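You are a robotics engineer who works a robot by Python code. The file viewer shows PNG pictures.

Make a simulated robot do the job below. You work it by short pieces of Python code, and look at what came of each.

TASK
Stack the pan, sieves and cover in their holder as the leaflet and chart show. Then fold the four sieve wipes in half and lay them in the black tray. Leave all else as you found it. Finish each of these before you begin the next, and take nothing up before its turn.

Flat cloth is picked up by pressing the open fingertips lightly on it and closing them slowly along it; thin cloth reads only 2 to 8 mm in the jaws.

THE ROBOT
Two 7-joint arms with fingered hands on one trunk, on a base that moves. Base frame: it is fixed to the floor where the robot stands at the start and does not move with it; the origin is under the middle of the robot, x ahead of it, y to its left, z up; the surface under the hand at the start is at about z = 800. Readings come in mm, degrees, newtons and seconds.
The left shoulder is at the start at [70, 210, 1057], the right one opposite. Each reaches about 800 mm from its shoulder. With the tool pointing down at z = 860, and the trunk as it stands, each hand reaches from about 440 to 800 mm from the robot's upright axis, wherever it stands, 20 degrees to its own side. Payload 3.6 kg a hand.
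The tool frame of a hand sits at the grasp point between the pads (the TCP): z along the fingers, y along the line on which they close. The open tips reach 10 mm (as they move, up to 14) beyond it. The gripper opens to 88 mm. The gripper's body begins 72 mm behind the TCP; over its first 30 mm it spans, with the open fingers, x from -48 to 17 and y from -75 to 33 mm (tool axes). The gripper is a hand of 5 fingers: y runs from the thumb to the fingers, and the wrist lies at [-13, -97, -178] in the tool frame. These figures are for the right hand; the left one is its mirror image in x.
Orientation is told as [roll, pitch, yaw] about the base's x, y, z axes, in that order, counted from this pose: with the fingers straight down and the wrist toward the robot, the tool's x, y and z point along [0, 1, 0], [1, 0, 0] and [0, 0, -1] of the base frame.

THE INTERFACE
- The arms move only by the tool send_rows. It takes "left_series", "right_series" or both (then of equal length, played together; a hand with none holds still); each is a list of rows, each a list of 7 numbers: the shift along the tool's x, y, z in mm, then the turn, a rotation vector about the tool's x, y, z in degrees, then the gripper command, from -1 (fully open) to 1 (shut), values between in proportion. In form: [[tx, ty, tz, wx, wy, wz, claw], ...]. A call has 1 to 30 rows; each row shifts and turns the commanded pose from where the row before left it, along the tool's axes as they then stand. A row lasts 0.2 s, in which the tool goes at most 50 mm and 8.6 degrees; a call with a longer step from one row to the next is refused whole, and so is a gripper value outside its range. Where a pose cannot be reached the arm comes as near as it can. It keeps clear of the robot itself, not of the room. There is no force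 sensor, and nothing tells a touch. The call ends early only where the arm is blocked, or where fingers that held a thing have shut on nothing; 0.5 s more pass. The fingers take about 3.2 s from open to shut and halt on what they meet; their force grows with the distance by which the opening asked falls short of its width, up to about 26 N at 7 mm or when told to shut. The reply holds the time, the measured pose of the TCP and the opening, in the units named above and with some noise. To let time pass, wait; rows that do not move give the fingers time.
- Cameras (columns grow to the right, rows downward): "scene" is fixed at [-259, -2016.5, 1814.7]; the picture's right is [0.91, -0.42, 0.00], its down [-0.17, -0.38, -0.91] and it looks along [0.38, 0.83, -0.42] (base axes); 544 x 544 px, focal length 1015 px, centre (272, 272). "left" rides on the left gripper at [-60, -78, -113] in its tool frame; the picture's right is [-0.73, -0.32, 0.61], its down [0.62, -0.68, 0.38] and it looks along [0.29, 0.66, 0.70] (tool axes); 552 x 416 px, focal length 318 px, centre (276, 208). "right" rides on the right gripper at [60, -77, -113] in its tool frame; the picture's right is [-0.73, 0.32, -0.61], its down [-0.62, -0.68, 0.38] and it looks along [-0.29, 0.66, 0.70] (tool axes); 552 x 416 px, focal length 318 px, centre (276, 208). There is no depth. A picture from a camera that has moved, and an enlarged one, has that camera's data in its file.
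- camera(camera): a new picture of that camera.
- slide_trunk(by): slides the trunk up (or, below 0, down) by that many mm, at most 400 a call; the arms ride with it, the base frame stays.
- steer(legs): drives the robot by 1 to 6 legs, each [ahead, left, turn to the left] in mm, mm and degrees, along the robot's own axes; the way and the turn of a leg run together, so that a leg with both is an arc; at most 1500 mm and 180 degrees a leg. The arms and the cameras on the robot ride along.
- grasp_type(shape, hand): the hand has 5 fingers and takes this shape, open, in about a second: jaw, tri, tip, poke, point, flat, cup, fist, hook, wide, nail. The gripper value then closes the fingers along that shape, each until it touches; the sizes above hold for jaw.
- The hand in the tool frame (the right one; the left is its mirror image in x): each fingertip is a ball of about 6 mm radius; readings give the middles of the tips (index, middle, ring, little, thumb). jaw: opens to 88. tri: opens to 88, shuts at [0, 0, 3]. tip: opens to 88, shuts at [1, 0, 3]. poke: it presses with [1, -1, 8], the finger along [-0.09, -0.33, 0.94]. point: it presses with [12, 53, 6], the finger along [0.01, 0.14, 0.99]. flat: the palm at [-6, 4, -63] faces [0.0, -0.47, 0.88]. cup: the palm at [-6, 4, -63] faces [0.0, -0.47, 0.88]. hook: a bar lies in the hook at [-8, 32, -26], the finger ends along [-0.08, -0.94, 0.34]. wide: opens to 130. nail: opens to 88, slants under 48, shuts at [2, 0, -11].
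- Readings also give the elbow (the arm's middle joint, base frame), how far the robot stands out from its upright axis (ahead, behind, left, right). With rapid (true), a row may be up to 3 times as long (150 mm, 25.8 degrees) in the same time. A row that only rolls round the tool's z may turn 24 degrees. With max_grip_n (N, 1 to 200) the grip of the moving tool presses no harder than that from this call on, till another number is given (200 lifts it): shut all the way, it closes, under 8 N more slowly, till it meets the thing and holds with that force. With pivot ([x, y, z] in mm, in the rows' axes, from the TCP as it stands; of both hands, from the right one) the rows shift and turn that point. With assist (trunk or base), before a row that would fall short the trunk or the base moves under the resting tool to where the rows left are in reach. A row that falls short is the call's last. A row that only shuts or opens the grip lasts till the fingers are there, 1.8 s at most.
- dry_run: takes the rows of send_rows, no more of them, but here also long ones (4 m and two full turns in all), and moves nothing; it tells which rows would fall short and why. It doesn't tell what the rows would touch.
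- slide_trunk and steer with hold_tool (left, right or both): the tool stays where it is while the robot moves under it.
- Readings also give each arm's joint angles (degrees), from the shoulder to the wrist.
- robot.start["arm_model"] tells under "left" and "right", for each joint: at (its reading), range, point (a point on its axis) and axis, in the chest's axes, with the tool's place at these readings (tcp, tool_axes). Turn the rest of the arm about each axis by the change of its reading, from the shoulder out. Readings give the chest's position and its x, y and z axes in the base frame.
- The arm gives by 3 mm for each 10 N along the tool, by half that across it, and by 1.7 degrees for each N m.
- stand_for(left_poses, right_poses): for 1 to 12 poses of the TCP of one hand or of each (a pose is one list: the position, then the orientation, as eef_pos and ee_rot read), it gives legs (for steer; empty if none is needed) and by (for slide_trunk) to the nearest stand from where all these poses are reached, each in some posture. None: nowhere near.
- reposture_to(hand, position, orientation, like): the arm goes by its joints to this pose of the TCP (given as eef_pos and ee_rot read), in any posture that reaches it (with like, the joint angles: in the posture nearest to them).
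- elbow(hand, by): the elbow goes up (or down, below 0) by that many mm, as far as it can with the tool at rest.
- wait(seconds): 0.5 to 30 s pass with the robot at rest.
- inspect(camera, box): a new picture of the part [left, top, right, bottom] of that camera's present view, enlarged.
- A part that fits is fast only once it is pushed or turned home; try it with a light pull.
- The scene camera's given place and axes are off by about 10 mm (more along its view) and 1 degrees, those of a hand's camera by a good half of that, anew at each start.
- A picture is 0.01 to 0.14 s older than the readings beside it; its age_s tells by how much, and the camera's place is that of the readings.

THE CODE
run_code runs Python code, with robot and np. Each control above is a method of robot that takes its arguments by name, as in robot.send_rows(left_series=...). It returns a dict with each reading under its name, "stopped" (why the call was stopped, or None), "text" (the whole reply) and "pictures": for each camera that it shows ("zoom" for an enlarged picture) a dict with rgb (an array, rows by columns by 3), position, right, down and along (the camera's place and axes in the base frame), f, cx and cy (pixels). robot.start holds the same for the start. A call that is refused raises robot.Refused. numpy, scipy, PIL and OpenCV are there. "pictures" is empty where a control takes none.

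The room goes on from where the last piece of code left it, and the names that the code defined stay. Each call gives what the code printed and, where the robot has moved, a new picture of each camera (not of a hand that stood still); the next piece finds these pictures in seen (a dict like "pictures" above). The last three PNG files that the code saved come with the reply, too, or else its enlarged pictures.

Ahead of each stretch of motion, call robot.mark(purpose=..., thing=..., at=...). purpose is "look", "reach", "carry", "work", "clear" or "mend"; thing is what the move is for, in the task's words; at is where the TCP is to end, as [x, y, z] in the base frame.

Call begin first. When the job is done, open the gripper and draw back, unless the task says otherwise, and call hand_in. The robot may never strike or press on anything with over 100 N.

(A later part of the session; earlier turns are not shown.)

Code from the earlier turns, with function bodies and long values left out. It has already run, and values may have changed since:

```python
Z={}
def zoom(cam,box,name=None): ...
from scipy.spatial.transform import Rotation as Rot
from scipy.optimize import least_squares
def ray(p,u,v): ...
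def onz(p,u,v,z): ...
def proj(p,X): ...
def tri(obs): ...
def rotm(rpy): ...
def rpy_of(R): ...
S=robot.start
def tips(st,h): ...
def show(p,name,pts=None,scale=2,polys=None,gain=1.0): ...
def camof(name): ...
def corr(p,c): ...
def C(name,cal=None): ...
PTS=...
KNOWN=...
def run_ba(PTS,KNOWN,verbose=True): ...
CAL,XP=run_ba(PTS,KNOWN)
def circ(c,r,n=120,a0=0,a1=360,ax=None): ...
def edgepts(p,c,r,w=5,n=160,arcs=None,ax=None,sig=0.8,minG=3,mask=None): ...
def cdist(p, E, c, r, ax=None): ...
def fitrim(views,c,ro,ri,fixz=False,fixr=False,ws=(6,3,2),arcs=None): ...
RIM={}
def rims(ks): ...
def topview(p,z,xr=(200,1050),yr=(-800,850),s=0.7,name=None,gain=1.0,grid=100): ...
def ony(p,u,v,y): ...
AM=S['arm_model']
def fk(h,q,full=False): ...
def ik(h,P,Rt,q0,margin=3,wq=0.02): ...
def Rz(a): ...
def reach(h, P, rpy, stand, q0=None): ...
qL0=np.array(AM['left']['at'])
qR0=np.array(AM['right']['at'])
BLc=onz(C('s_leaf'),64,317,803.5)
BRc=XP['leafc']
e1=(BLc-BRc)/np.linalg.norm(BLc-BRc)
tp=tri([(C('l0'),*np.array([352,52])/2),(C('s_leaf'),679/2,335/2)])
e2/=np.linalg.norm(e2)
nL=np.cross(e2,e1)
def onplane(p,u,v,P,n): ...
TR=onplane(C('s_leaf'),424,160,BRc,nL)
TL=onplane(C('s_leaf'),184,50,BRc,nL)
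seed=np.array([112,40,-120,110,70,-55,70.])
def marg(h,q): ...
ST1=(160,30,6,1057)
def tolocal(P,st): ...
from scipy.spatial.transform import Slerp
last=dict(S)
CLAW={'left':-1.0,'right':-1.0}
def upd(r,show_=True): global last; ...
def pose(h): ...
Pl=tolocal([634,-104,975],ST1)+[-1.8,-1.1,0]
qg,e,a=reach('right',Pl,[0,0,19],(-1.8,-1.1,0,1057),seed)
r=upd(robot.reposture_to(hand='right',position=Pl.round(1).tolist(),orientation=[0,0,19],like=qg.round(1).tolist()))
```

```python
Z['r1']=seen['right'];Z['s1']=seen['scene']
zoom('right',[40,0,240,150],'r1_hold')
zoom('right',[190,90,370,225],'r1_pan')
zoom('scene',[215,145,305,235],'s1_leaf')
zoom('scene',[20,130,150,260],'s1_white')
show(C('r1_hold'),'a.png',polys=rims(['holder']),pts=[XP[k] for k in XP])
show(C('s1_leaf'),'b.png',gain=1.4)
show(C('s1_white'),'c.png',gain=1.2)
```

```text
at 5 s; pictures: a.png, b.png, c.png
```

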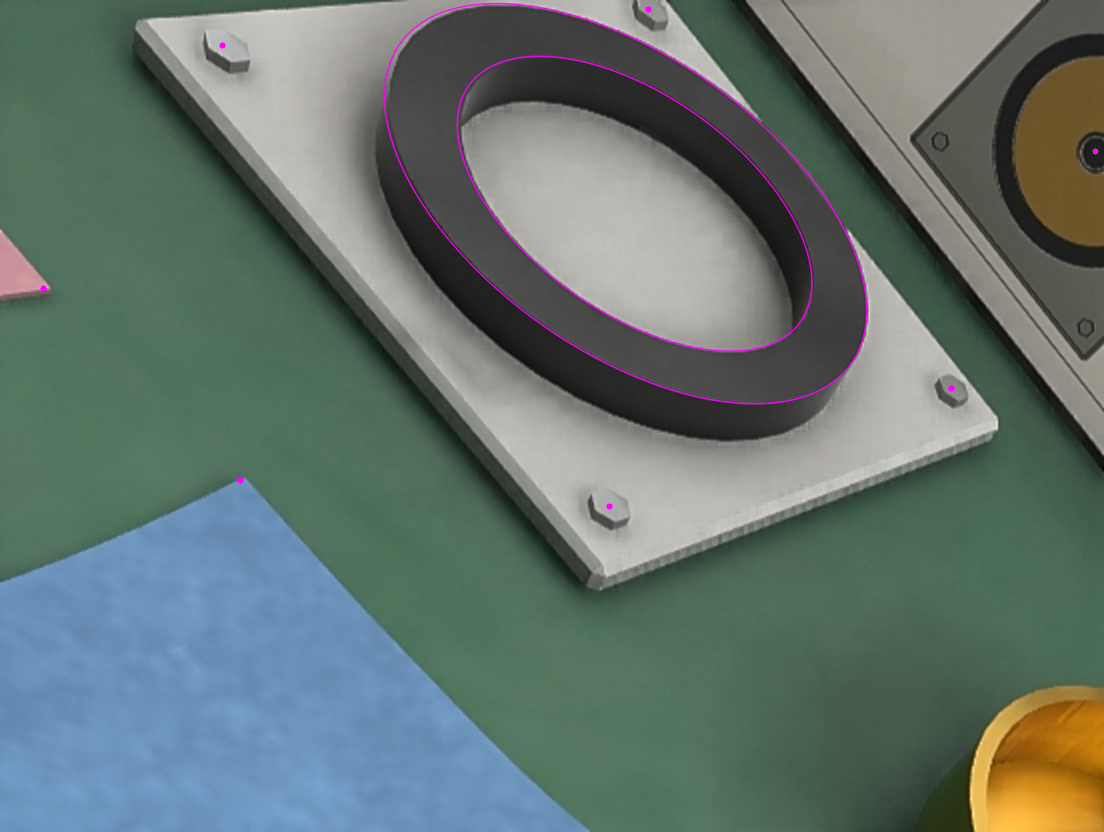

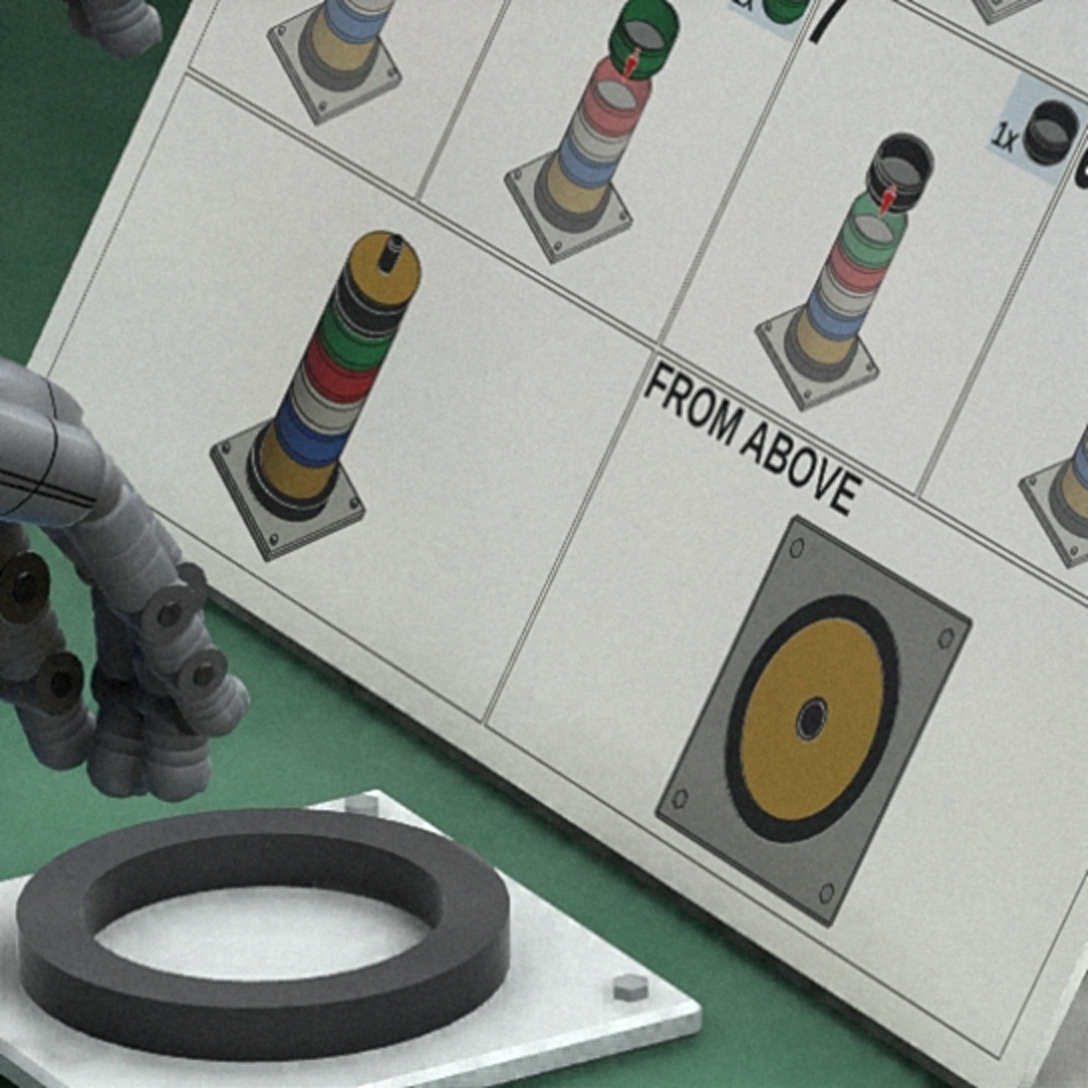

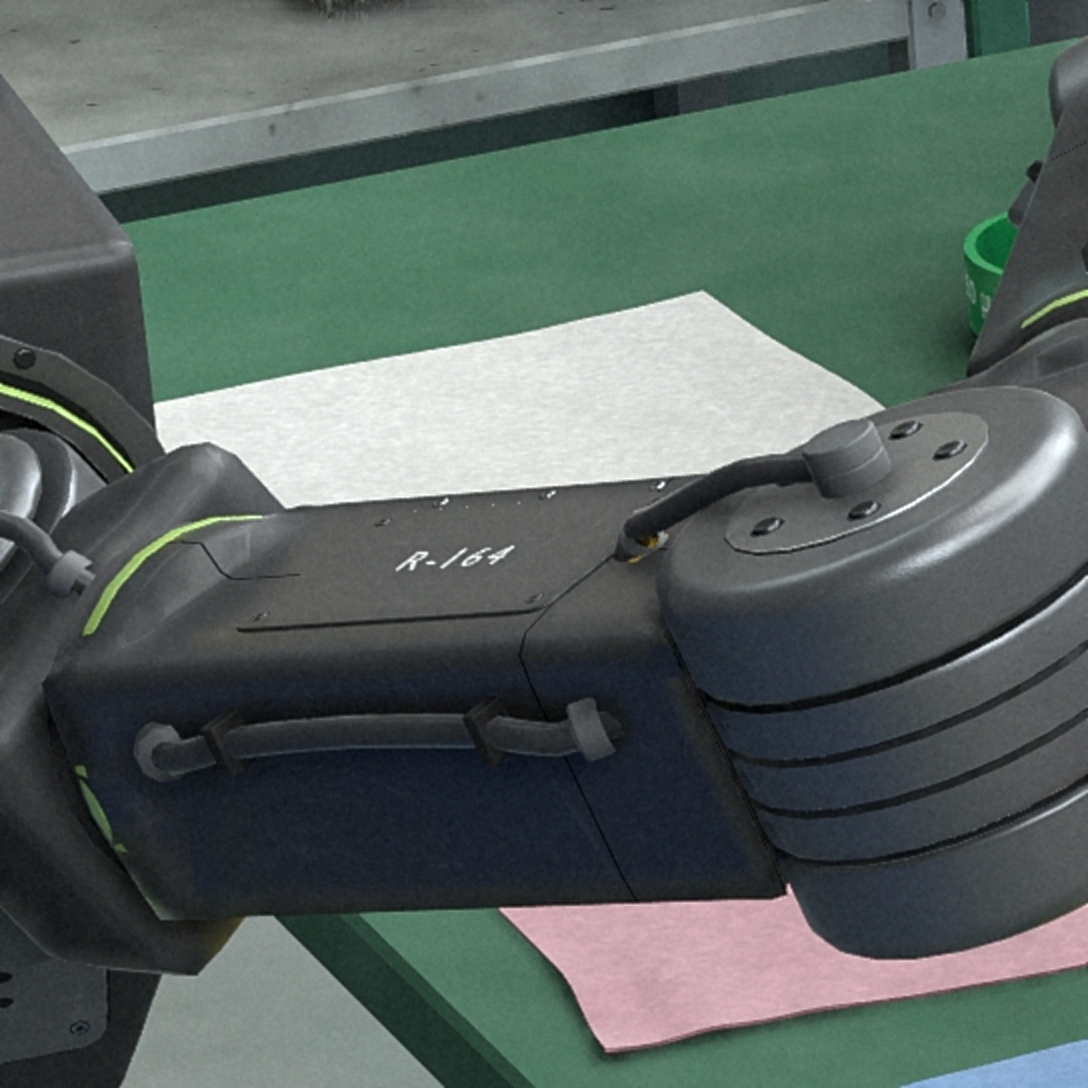

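```python
print('white pp',onz(C('s1_white'),351.5,146,802))
robot.mark(purpose='reach',thing='pan',at=[634,-104,975])
r=upd(robot.steer(legs=[[163,22.5,6]]))
r=upd(robot.grasp_type(shape='wide',hand='right'))
print(r['right_fingertips'])
```

```text
white pp [473.2 631.6 802. ]
t 6.7 stopped None
  left [714.4, 162.9, 1014.6] [0.5, 0.1, 6.0] w 87.6 q [127.3, 27.3, -114.0, 98.1, 86.5, -66.7, 71.1]
  right [633.3, -103.9, 975.1] [0.2, 0.0, 25.0] w 87.6 q [123.8, 63.9, -107.8, 128.9, 81.8, -65.1, 49.9]
  base [159.6, 33.2, 5.9] chest [163.8, 30.6, 1057.3]
t 7.6 stopped None
  left [715.0, 163.0, 1014.2] [0.5, 0.1, 6.0] w 87.6 q [127.3, 27.3, -114.0, 98.1, 86.6, -66.7, 71.1]
  right [633.9, -103.8, 974.9] [0.2, 0.0, 25.0] w 126.8 q [123.8, 63.9, -107.8, 128.9, 81.8, -65.1, 49.9]
  base [159.6, 33.1, 5.9] chest [164.3, 30.7, 1057.3]
[[4.4, 69.2, -10.3], [-9.6, 69.9, -10.2], [-22.9, 67.9, -10.9], [-37.9, 64.6, -30.0], [0.0, -70.0, -12.2]]
at 8 s; pictures: scene, right, left
```

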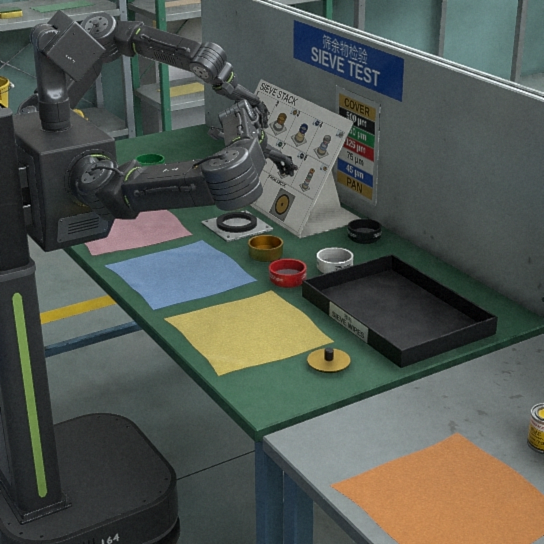

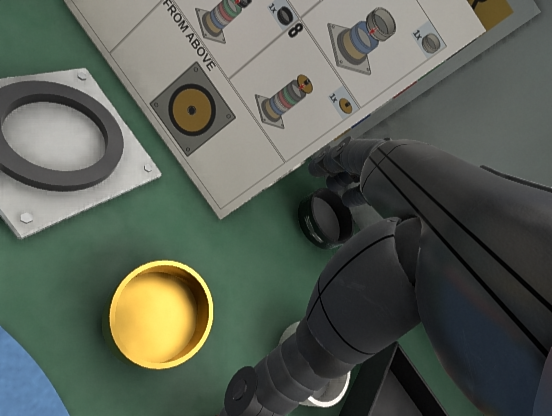

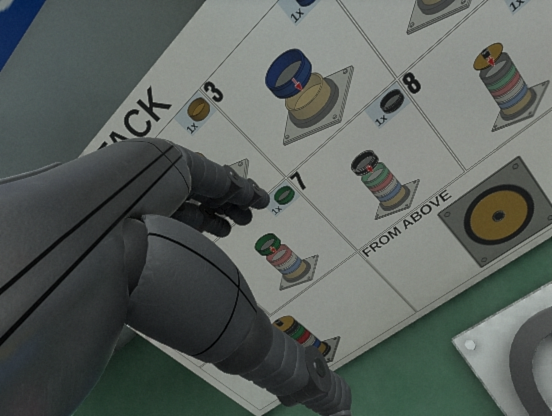

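```python
Z['r2']=seen['right'];Z['l2']=seen['left']
zoom('right',[70,230,270,380],'r2_pan')
zoom('right',[0,55,250,245],'r2_hold')
x,e,n=fitrim([C('r2_pan')],RIM['pan'][:3],40.6,36.8,fixz=True,ws=(3,2,1.5));print('pan',x,e,n)
x,e,n=fitrim([C('r2_pan')],RIM['pan'][:3],40.6,36.8,fixr=True,ws=(3,2,1.5));print('pan',x,e,n)
x,e,n=fitrim([C('r2_hold')],RIM['holder'][:3],50,36.9,fixz=True,ws=(3,2,1.5));print('holder',x,e,n)
x,e,n=fitrim([C('r2_hold'),C('r1_hold')],RIM['holder'][:3],50,36.9,ws=(3,2,1.5));print('holder',x,e,n)
x,e,n=fitrim([C('r2_pan'),C('r1_pan'),C('r_siev')],RIM['pan'][:3],40.6,36.8,ws=(3,2,1.5));print('pan',x,e,n)
show(C('r2_pan'),'a.png',polys=rims(['pan']))
show(C('r2_hold'),'b.png',polys=rims(['holder']),pts=[XP[k] for k in XP])
```

```text
pan [ 635.  -100.4  833.7   40.    36.4] 0.24477486954533595 313
pan [ 636.3 -100.6  830.1   40.6   36.9] 0.2379877177140448 312
holder [638.8  71.3 820.7  49.6  36.6] 0.2227073853722958 267
holder [638.4  72.1 820.6  49.9  37. ] 0.25707632746642367 405
pan [ 635.7 -100.5  831.8   40.4   36.7] 0.2564828861631147 706
at 8 s; pictures: a.png, b.png
```

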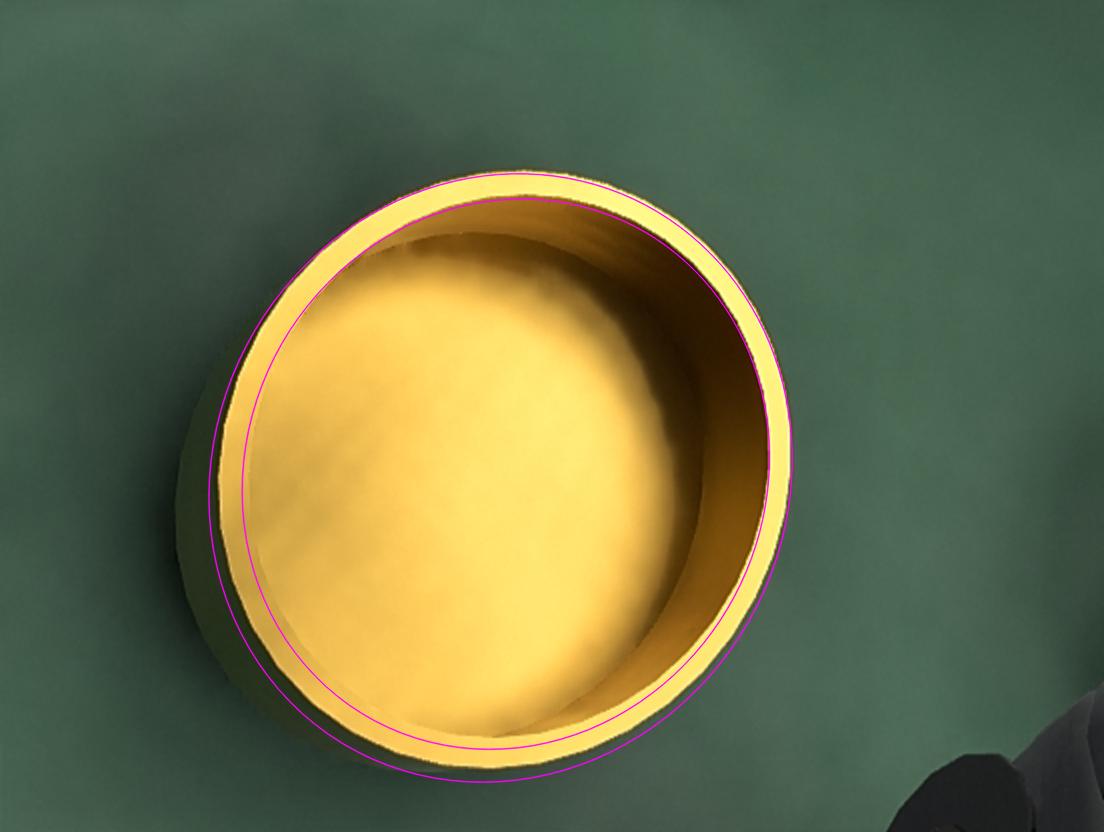

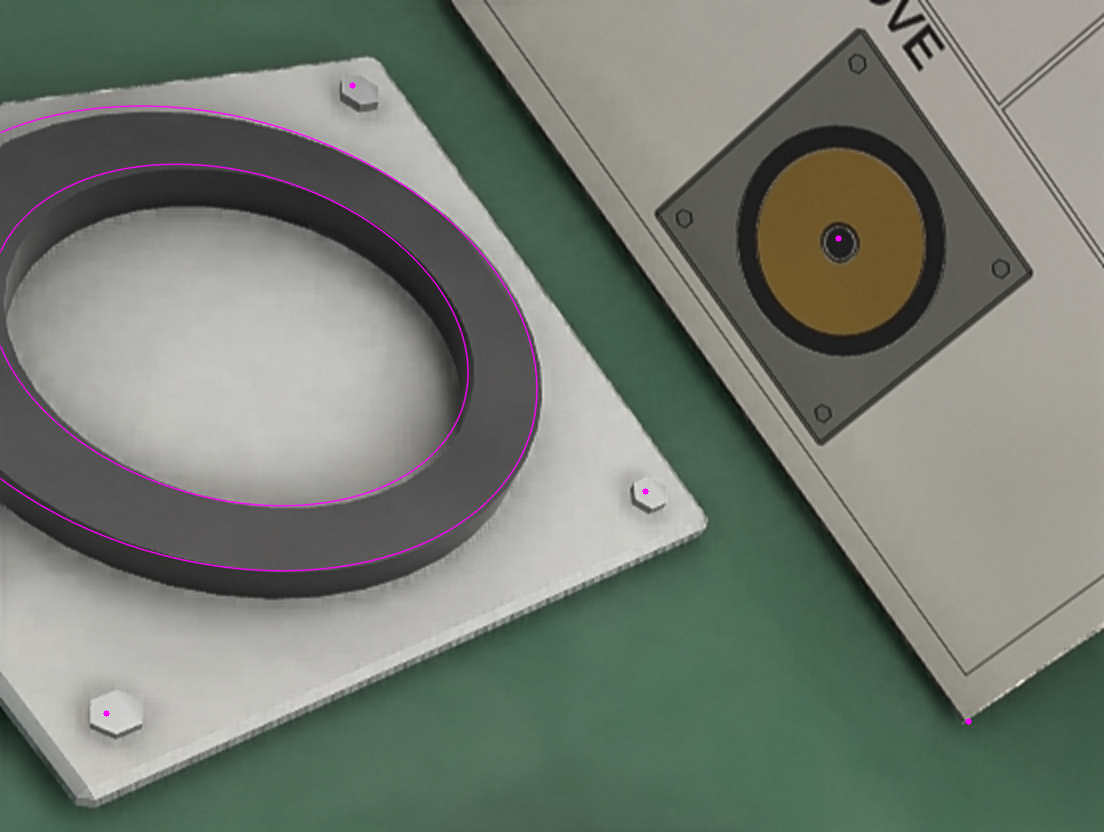

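```python
PTS['bolt_mp'].append(('r1_hold',112.5,23.5));PTS['bolt_mm']+=[('r1_hold',304.5,253.5),('r2_hold',58,355)]
PTS['bolt_pm']+=[('r1_hold',476,194.5),('r2_hold',325,246)];PTS['bolt_pp']+=[('r1_hold',324.5,5.5),('r2_hold',179,44.5)]
PTS['blueA'].append(('r1_hold',122,238.5));PTS['pinkB'].append(('r1_hold',25,144.5));PTS['leafknob']+=[('r2_hold',420,121),('r1_hold',547.5,76)]
PTS['leafc'].append(('r2_hold',483.5,360))
def poseid(n):
    a=n.split('_')[0]
    if a[0]=='s': return 's'
    return a if len(a)>1 else a+'0'
POFF={}
def C(name,cal=None,poff=None):
    po=(POFF if poff is None else poff).get(poseid(name),np.zeros(6))
    return corr(Z[name],(cal or CAL)[camof(name)]+po)
CIRC={'pan':['s_hold','r_siev','l_pan','r1_pan','r2_pan'],'red':['s_rwb','r_siev'],'white':['s_rwb','r_siev'],'black':['s_rwb','r_siev','l_pan'],'holder':['s_hold','l_hold','r1_hold','r2_hold']}
EDG={}
def get_edges(k,n,**kw):
    x,e,m=fitrim([C(n)],RIM[k][:3],*RIM[k][3:],fixz=True,ws=(3,2,1.5),**kw)
    return [edgepts(C(n),x[:3],x[j],1.5,n=72,**kw) for j in (3,4)]
for k in CIRC:
    for n in CIRC[k]: EDG[k,n]=get_edges(k,n)
def ba2():
    global CAL,POFF,XP
    names=list(PTS);ck=sorted({k for k,n in EDG})
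    pids=sorted({poseid(n) for k in PTS for n,u,v in PTS[k]}|{poseid(n) for k,n in EDG});pids.remove('s')
    x0=np.r_[CAL['scene'],CAL['left'],CAL['right'],np.ravel([POFF.get(p,np.zeros(6)) for p in pids]),np.ravel([XP[k] if k in XP else tri([(C(n),u,v) for n,u,v in PTS[k]])[0] for k in names]),np.ravel([RIM[k][:3] for k in ck]),802,811,839,833,40.5,36.7,50,36.9]
    i1=18+6*len(pids);i2=i1+3*len(names);i3=i2+3*len(ck)
    def un(x): return {'scene':x[:6],'left':x[6:12],'right':x[12:18]},dict(zip(pids,x[18:i1].reshape(-1,6))),dict(zip(names,x[i1:i2].reshape(-1,3))),dict(zip(ck,x[i2:i3].reshape(-1,3)))
    def res(x):
        cal,po,X,cc_=un(x);zc,zb,zt,zs,ro,ri,ho,hi=x[i3:]
        r=[x[:3]/np.array([10,10,20]),x[3:6]/1.5,x[6:9]/3,x[9:12]/.6,x[12:15]/3,x[15:18]/.6]
        r+=[v/np.array([.5,.5,.5,.08,.08,.08]) for v in po.values()]
        cc={}
        def G(n):
            if n not in cc: cc[n]=C(n,cal,po)
            return cc[n]
        for k in names:
            for n,u,v in PTS[k]: r.append((proj(G(n),X[k])-[u,v])/1.0)
            if k.startswith('bolt'): r.append([(X[k][2]-zb)/.1])
            if k[:3] in('blu','yel','pin','whi'): r.append([(X[k][2]-zc)/.7])
            if k.startswith('tray'): r.append([(X[k][2]-zt)/.3])
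        for k in ck:
            if k in('pan','red','white','black','blue','green'): r.append([(cc_[k][2]-zs)/.1])
        for (k,n),(eo,ei) in EDG.items():
            for e,rr in zip((eo,ei),(ho,hi) if k=='holder' else (ro,ri)):
                if len(e): r.append(cdist(G(n),e,cc_[k],rr)/1.2)
        for n,u,v,Xk,s in KNOWN:
            p=G(n);d=np.linalg.norm(Xk-p['position']);r.append((proj(p,Xk)-[u,v])*d/p['f']/s)
        return np.concatenate([np.ravel(a) for a in r])
    o=least_squares(res,x0,loss='soft_l1',x_scale='jac',max_nfev=25);x=o.x
    CAL,POFF,XP,cc_=un(x)
    for k in ck: RIM[k]=np.r_[cc_[k],x[i3+6:] if k=='holder' else x[i3+4:i3+6]]
    with np.printoptions(precision=2):
        print('cost',o.cost,len(o.fun),CAL,'\n',POFF,'\n',x[i3:])
        for k in ck: print(k,RIM[k])
import time;t=time.time();ba2();print(time.time()-t)
```

```text
cost 65.89336660015098 2197 {'scene': array([-4.54, -6.37, -3.72, -2.14,  0.63,  0.73]), 'left': array([-2.88,  1.13,  2.93,  0.55,  0.51,  0.04]), 'right': array([ 1.45, -1.46, -1.67, -0.19, -0.57, -0.46])} 
 {'l0': array([-0.06,  0.03,  0.06,  0.01,  0.01,  0.  ]), 'r0': array([ 0.01, -0.04,  0.27, -0.01,  0.  ,  0.04]), 'r1': array([-0.02,  0.05, -0.01,  0.  , -0.01, -0.02]), 'r2': array([ 0.05, -0.04, -0.32,  0.  , -0.  , -0.02])} 
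 [801.33 810.07 838.95 832.78  40.56  36.79  49.91  36.9 ]
black [ 886.45 -120.07  832.73   40.56   36.79]
holder [638.59  72.57 819.83  49.91  36.9 ]
pan [ 634.59 -100.8   832.81   40.56   36.79]
red [ 623.29 -237.27  832.78   40.56   36.79]
white [ 743.95 -232.14  832.8    40.56   36.79]
7.529372215270996
at 8 s; pictures: none, as the robot has not moved
```

```python
for k in ('blue','green'):
    x,e,n=fitrim([C('s_gb')],np.r_[RIM[k][:2],832.8],40.56,36.79,fixz=True,ws=(3,2,1.5));RIM[k]=x;print(k,x)
def W(p,rpy=None,c=None,v=200,b=40):
    R=None if rpy is None else (rotm([0,0,rpy]) if np.isscalar(rpy) else (np.array(rpy) if np.ndim(rpy)==2 else rotm(rpy)))
    return dict(p=np.array(p,float),R=R,c=c,v=v,b=b)
def dense(start,wps):
    P=[start[0]];Rs=[start[1]];Cs=[start[2]];V=[];B=[0]
    for w in wps:
        P.append(w['p']);Rs.append(Rs[-1] if w['R'] is None else w['R']);Cs.append(Cs[-1] if w['c'] is None else w['c']);V.append(w['v']);B.append(w['b'])
    n=len(P);P=np.array(P);L=np.maximum(np.linalg.norm(np.diff(P,axis=0),axis=1),1e-6)
    u=np.linspace(0,n-1,200*(n-1)+1)
    pos=np.stack([np.interp(u,range(n),P[:,k]) for k in range(3)],1)
    for i in range(1,n-1):
        d=min(B[i],L[i-1]*.5,L[i]*.5)
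        if d<=.1: continue
        ua,ub=i-d/L[i-1],i+d/L[i];m=(u>=ua)&(u<=ub)
        t=np.where(u[m]<i,.5*(u[m]-ua)/(i-ua),.5+.5*(u[m]-i)/(ub-i))[:,None]
        A=P[i]+(P[i-1]-P[i])*d/L[i-1];Bp=P[i]+(P[i+1]-P[i])*d/L[i]
        pos[m]=(1-t)**2*A+2*t*(1-t)*P[i]+t*t*Bp
    sl=Slerp(range(n),Rot.from_matrix(np.array(Rs)))
    vl=np.array(V,float)[np.minimum(u.astype(int),n-2)]
    return u,pos,sl,np.interp(u,range(n),Cs),vl
def traj(h,wps,acc=450,wmax=36,start=None,N=None):
    st=start or (*pose(h),CLAW[h])
    u,pos,sl,cl,vl=dense(st,wps)
    Rr=sl(u);da=np.degrees((Rr[:-1].inv()*Rr[1:]).magnitude())
    dp=np.linalg.norm(np.diff(pos,axis=0),axis=1)
    ds=np.maximum(np.maximum(dp,da*vl[:-1]/wmax),1e-6)
    v=vl.copy();v[0]=v[-1]=0
    for i in range(1,len(v)): v[i]=min(v[i],np.sqrt(v[i-1]**2+2*acc*ds[i-1]))
    for i in range(len(v)-2,-1,-1): v[i]=min(v[i],np.sqrt(v[i+1]**2+2*acc*ds[i]))
    t=np.r_[0,np.cumsum(2*ds/(v[:-1]+v[1:]))]
    n=max(int(np.ceil(t[-1]/.2)),1,N or 0);ts=np.linspace(0,t[-1],n+1)
    uu=np.clip(np.interp(ts,t,u),0,u[-1])
    return [(np.array([np.interp(a,u,pos[:,k]) for k in range(3)]),sl(a).as_matrix(),float(np.interp(a,u,cl))) for a in uu]
def torows(T):
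    rows=[]
    for (p0,Ra,c0),(p1,Rb,c1) in zip(T[:-1],T[1:]):
        rows.append([*map(float,(Ra.T@(p1-p0)).round(3)),*map(float,np.degrees(Rot.from_matrix(Ra.T@Rb).as_rotvec()).round(3)),round(float(np.clip(c1,-1,1)),4)])
    return rows
CMD={}
def play(Ts,dry=False,quiet=False,**kw):
    rows={h:torows(T) for h,T in Ts.items()};n=max(map(len,rows.values()))
    for h in rows: rows[h]+=[[0,0,0,0,0,0,rows[h][-1][6]]]*(n-len(rows[h]))
    if dry:
        k=int(np.ceil(n/30));r=robot.dry_run(**{h+'_series':torows(Ts[h][:-1:k]+[Ts[h][-1]]) if k>1 else rows[h] for h in rows}) if len({len(T) for T in Ts.values()})==1 or k==1 else None
        print('dry',n,r and r['text']);return r
    for i in range(0,n,30):
        r=robot.send_rows(**{h+'_series':rows[h][i:i+30] for h in rows},**kw)
        for h in rows: CLAW[h]=rows[h][min(i+30,n)-1][6]
        upd(r,False)
        if r['stopped']: print('STOPPED',r['text']);break
    for h in Ts: CMD[h]=Ts[h][-1][:2]
    upd(r,not quiet);return r
def go(dry=False,kw={},**hw): return play({h:traj(h,w) for h,w in hw.items()},dry=dry,**kw)
def cw(op,full=130): return 1-2*op/full
def toolpt(c,yaw,off): return np.array(c,float)-rotm([0,0,yaw])@np.array(off,float)
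c=RIM['pan']
g=toolpt([c[0],c[1],826],25,[-1.5,0,0])
wr=[W(g+[0,0,45],25,cw(108),200),W(g,25,cw(104),80)]
go(dry=True,right=wr)
robot.mark(purpose='reach',thing='pan',at=g.tolist())
r=go(right=wr);print(r['right_fingertips'])
```

```text
blue [611.5 281.4 832.8  40.6  36.7]
green [581.5 540.8 832.8  40.5  36.7]
dry 8 every row is in reach
right fingertips at the last pose, as now bent (base frame): [[694.0, -66.0, 836.0], [701.0, -78.0, 837.0], [705.0, -92.0, 837.0], [708.0, -107.0, 856.0], [570.0, -129.0, 838.0]]
t 9.9 stopped None
  left [715.0, 163.0, 1014.2] [0.5, 0.1, 6.0] w 87.6 q [127.4, 27.3, -114.0, 98.0, 86.6, -66.7, 71.0]
  right [633.5, -99.3, 826.1] [0.2, 0.0, 25.0] w 102.0 q [104.6, 62.6, -117.8, 131.2, 51.0, -53.3, 64.5]
  base [159.6, 33.2, 5.9] chest [164.3, 30.7, 1056.5]
[[5.1, 57.1, -2.2], [-8.8, 58.3, -1.5], [-22.6, 57.7, -3.5], [-36.2, 56.5, -21.9], [0.0, -58.5, -1.5]]
at 10 s; pictures: scene, right
```

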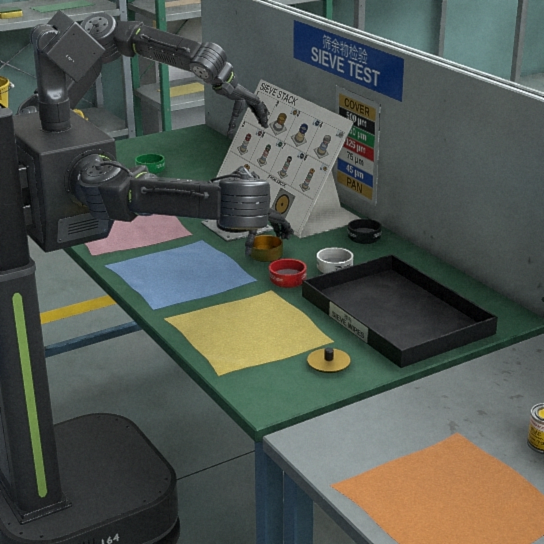

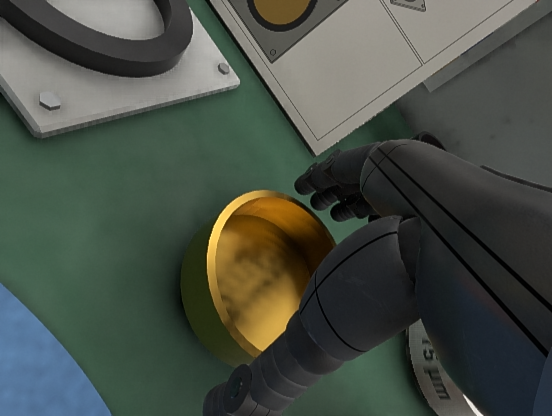

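```python
zoom('right',[160,170,360,390],'r3_pan');zoom('right',[0,0,330,170],'r3_hold')
show(C('r3_pan'),'a.png',polys=rims(['pan']))
show(C('r3_hold'),'b.png',polys=rims(['holder']),pts=[XP[k] for k in XP])
def grip(h,c,n=1,**kw):
    r=robot.send_rows(**{h+'_series':[[0,0,0,0,0,0,c]]*n},**kw);CLAW[h]=c;upd(r);print(r[h+'_fingertips']);return r
ST_r3=dict(last)
r=grip('right',cw(60),max_grip_n=16)
zoom('right',[160,170,360,390],'r4_pan')
show(C('r4_pan'),'c.png',polys=rims(['pan']))
```

```text
t 11.4 stopped None
  left [714.8, 163.3, 1014.2] [0.5, 0.1, 6.0] w 87.6 q [127.3, 27.3, -114.0, 98.0, 86.6, -66.7, 71.0]
  right [633.3, -98.9, 827.6] [0.2, -0.1, 25.0] w 80.4 q [104.8, 62.6, -117.7, 131.3, 51.2, -53.4, 64.4]
  base [159.6, 33.2, 5.9] chest [163.9, 30.9, 1056.6]
[[4.7, 43.6, 3.7], [-9.3, 41.8, 2.7], [-23.4, 38.2, 0.2], [-34.4, 37.2, -11.3], [-0.1, -47.8, 1.7]]
at 11 s; pictures: scene, right, a.png, b.png, c.png
```

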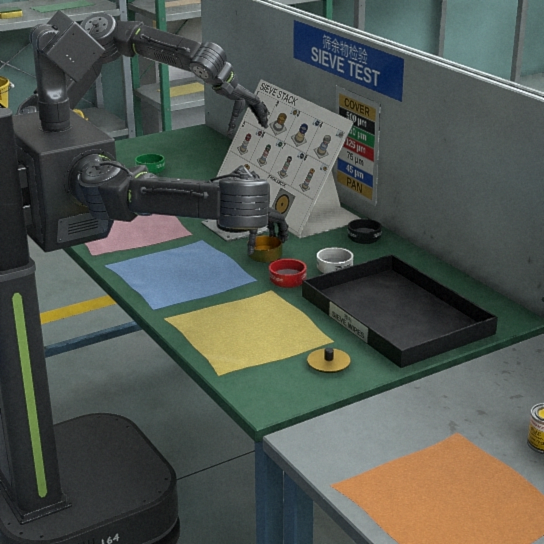

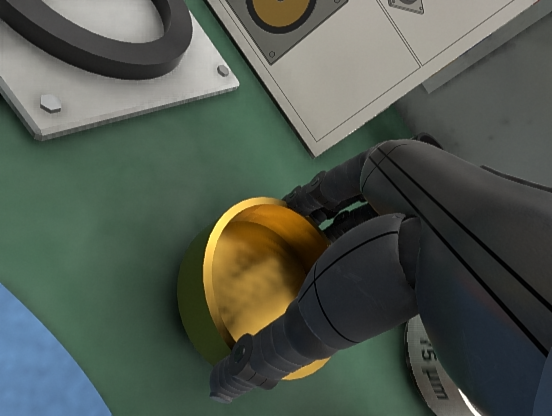

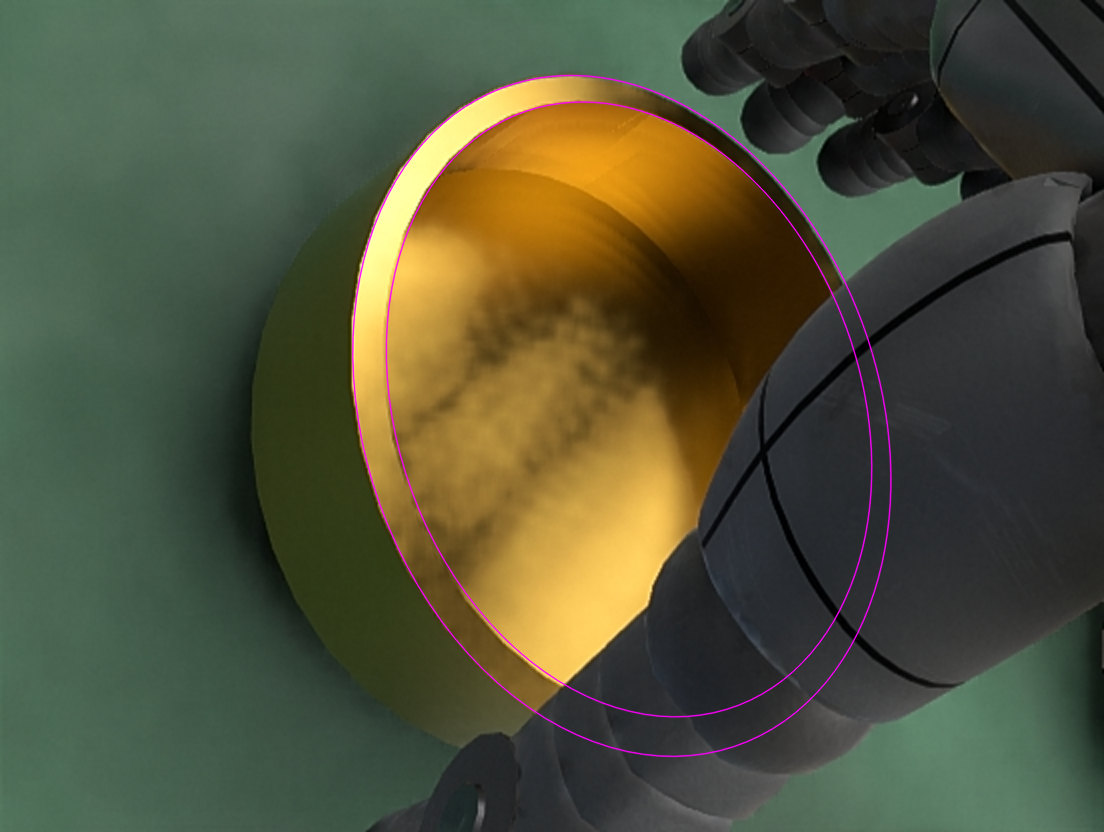

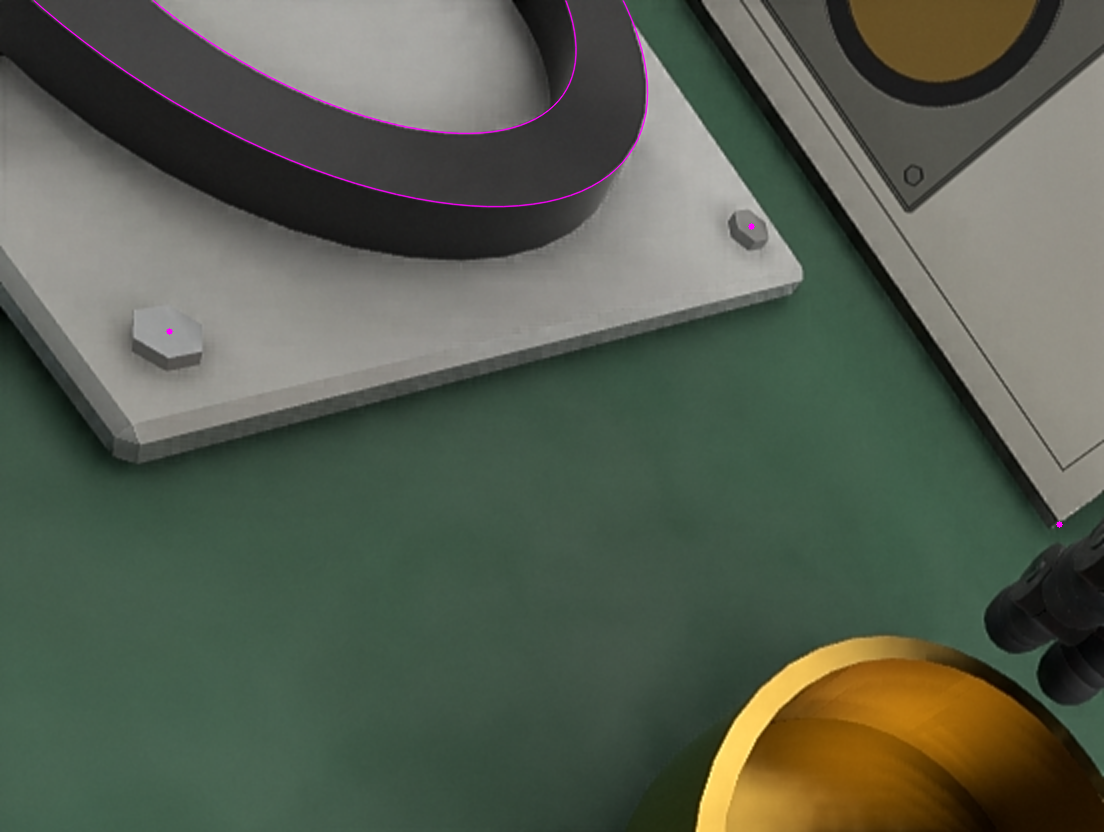

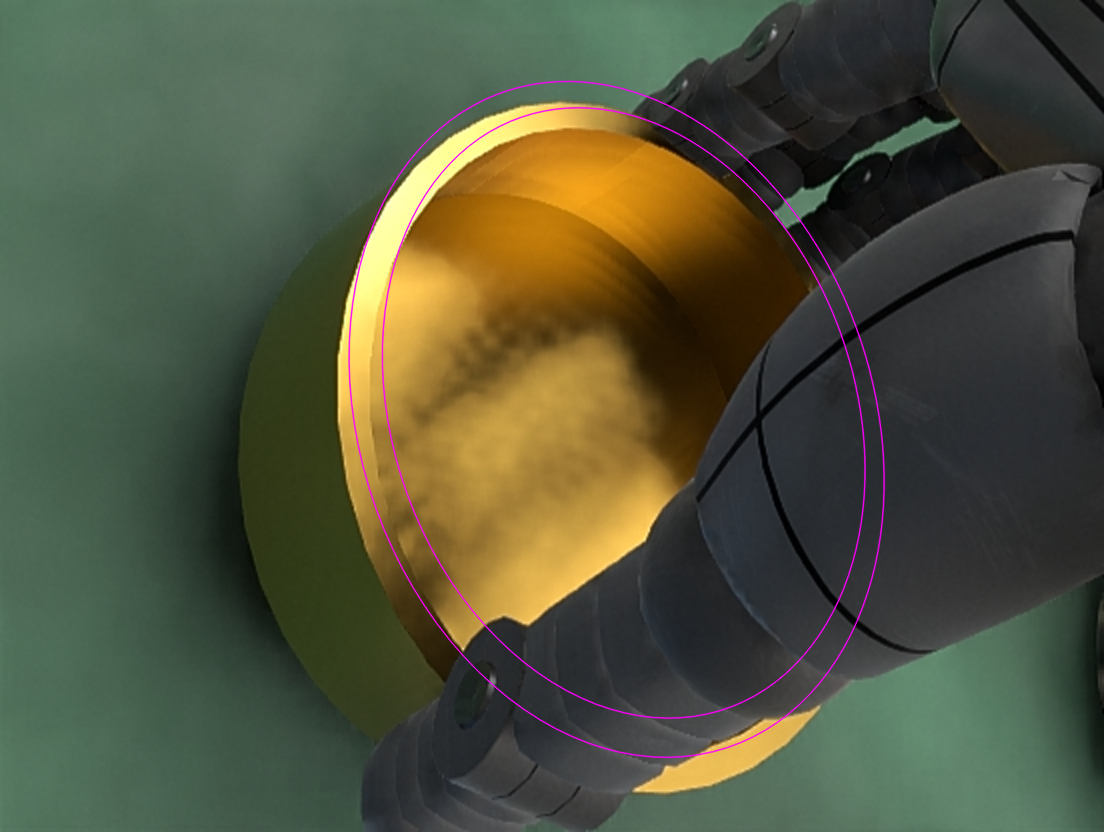

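```python
RO,RI=40.56,36.79
def tilt(ab): return Rot.from_rotvec(np.radians([ab[0],ab[1],0])).as_matrix()
def fithand(h,p,c0,hb=25.6,ws=(10,5,2.5,1.5),lev=0.0,name=None,arcs=((-62,62),),barcs=((-45,25),),ro=None,ri=None,usei=True):
    # circle axes tied to tool: angle 0 = toward the camera side, +90 = toward the fingers
    P,Rt=pose(h);sx=1 if h=='right' else -1
    a=Rt[:,0]*sx;a[2]=0;a/=np.linalg.norm(a);b=Rt[:,1].copy();b-=a*(a@b);b[2]=0;b/=np.linalg.norm(b)
    A0=np.stack([a,b,[0,0,1]],1);ro=ro or RO;ri=ri or RI
    x=np.r_[c0,0,0].astype(float)
    tar=list(arcs)+[(62,78),(236,250)];iar=list(arcs)+[(62,128)]
    def circles(y):
        A=tilt(y[3:5])@A0
        L=[(y[:3],ro,A,tar)]
        if usei: L.append((y[:3],ri,A,iar))
        if barcs: L.append((y[:3]-A[:,2]*hb,ro,A,barcs))
        return L
    for w in ws:
        E=[edgepts(p,c,r,w,n=180,arcs=ar,ax=A) for c,r,A,ar in circles(x)]
        def res(y): return np.concatenate([cdist(p,e,c,r,A) for e,(c,r,A,ar) in zip(E,circles(y)) if len(e)]+[y[3:5]*lev])
        x=least_squares(res,x,loss='cauchy',f_scale=.7).x
    rr=res(x);A=tilt(x[3:5])@A0
    if name:
        show(p,name,polys=[circ(c,r,ax=A_) for c,r,A_,ar in circles(x)],gain=1.3)
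    with np.printoptions(precision=2):
        print('top',x[:3],'tilt',x[3:5],'in tool',Rt.T@(x[:3]-P),'res',np.median(abs(rr)).round(2),[len(e) for e in E])
    return x[:3],A[:,2]
P,Rt=pose('right')
ctop,nax=fithand('right',C('r4_pan'),RIM['pan'][:3]+Rt[:,1]*-3.2+[0,0,.3],ws=(5,3,1.5),name='a.png')
OFF=Rt.T@(ctop-P)
H=RIM['holder'][:3]
hov=toolpt([H[0],H[1],H[2]+33+6],25,OFF)
wr=[W(P+[0,0,55],25,None,150,30),W(np.r_[hov[:2],P[2]+55],25,None,200,25),W(hov,25,None,80)]
cb=RIM['blue'];gl=toolpt([cb[0],cb[1],826],-10,[1.5,-3,0])
wl=[W(gl+[0,0,120],-10,None,150)]
go(dry=True,right=wr,left=wl)
robot.mark(purpose='carry',thing='pan',at=toolpt([H[0],H[1],H[2]+25.6],25,OFF).tolist())
r=go(right=wr,left=wl)
```

```text
top [ 631.88 -102.91  832.44] tilt [ 0.06 -0.21] in tool [-3.01 -2.98 -4.85] res 0.27 [71, 86, 31]
dry 10 every row is in reach
left fingertips at the last pose, as now bent (base frame): [[661.0, 266.0, 945.0], [664.0, 280.0, 944.0], [667.0, 293.0, 947.0], [667.0, 307.0, 963.0], [564.0, 288.0, 946.0]]
right fingertips at the last pose, as now bent (base frame): [[678.0, 99.0, 848.0], [682.0, 86.0, 849.0], [686.0, 72.0, 852.0], [689.0, 60.0, 863.0], [597.0, 56.0, 850.0]]
t 14.7 stopped None
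  left [613.5, 280.0, 946.8] [0.2, 0.1, -9.9] w 87.6 q [129.8, 62.0, -121.7, 126.4, 77.9, -57.8, 52.3]
  right [640.5, 76.4, 851.9] [-0.4, 0.1, 24.9] w 76.0 q [104.0, 27.0, -110.0, 117.5, 56.2, -63.6, 83.6]
  base [159.6, 33.2, 5.9] chest [164.2, 32.2, 1057.3]
at 15 s; pictures: scene, right, left, a.png
```

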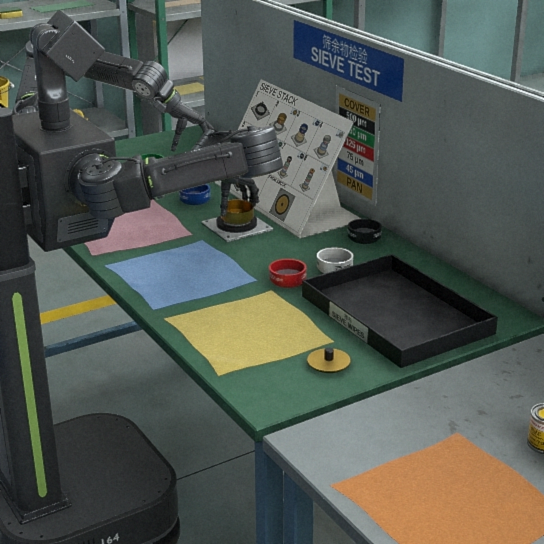

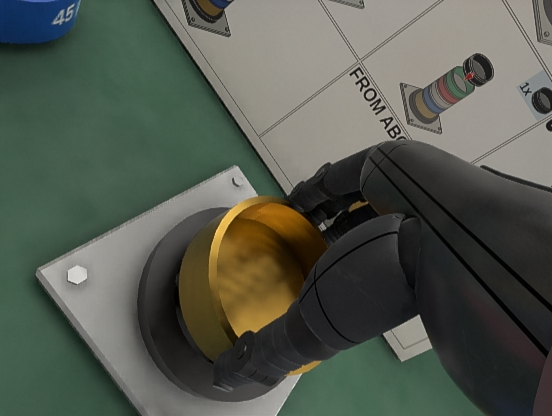

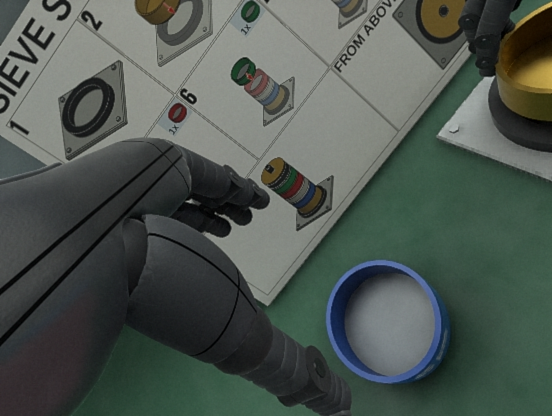

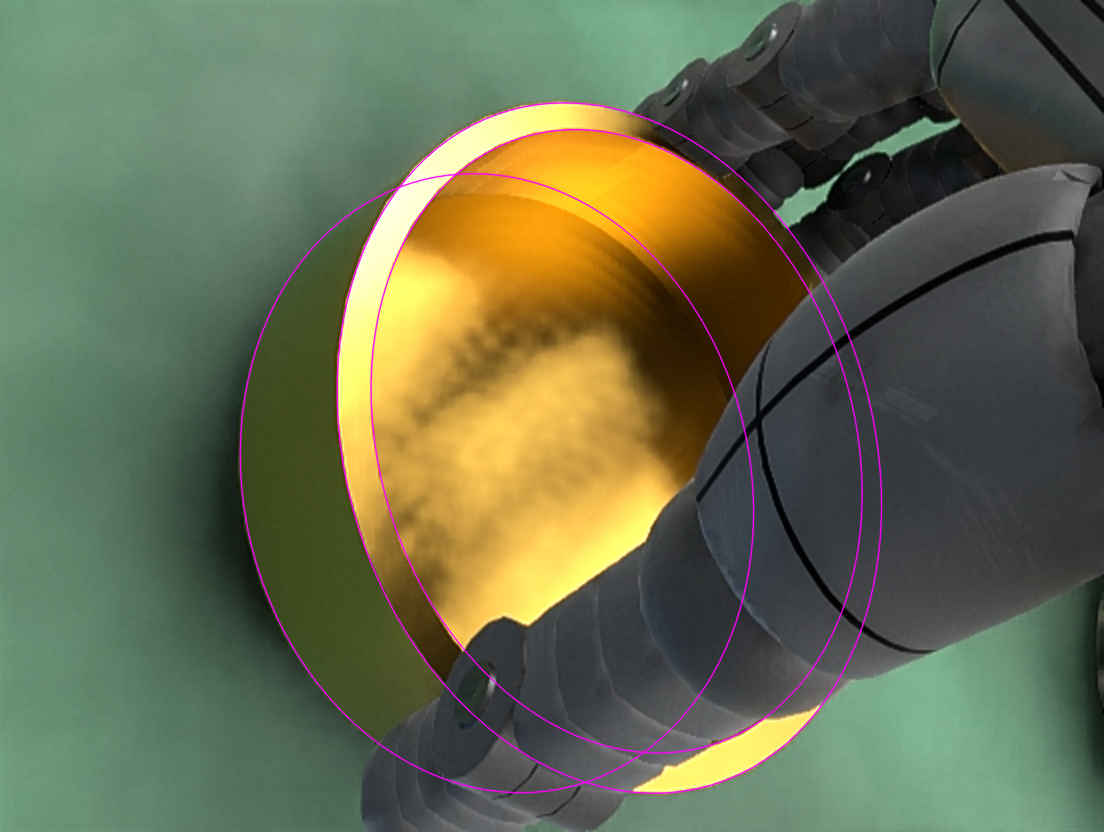

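```python
print(last['right_fingertips'])
Z['l5']=seen['left'];Z['r5']=seen['right']
zoom('right',[120,170,360,416],'r5_pan')
zoom('scene',[205,185,270,250],'s5')
P,Rt=pose('right')
ctop,nax=fithand('right',C('r5_pan'),P+Rt@OFF,name='a.png')
x,e,n=fitrim([C('r5_pan')],H,49.91,36.9,fixz=True,fixr=True,ws=(3,2,1.5),arcs=[(50,170)]);print('holder',x,e,n)
show(C('r5_pan'),'b.png',polys=rims(['holder']),gain=1.5)
show(C('s5'),'c.png',polys=rims(['holder'])+[circ(ctop,RO)],gain=1.5)
```

```text
[[5.0, 42.0, 4.2], [-9.9, 43.0, 2.7], [-23.4, 38.2, 0.2], [-36.0, 37.2, -10.7], [0.3, -45.4, 2.7]]
top [641.1   72.45 855.56] tilt [2.47 1.39] in tool [-3.86 -1.13 -3.63] res 0.29 [68, 89, 30]
holder [638.6  72.6 819.8  49.9  36.9] 0.23029537753741008 62
at 15 s; pictures: a.png, b.png, c.png
```

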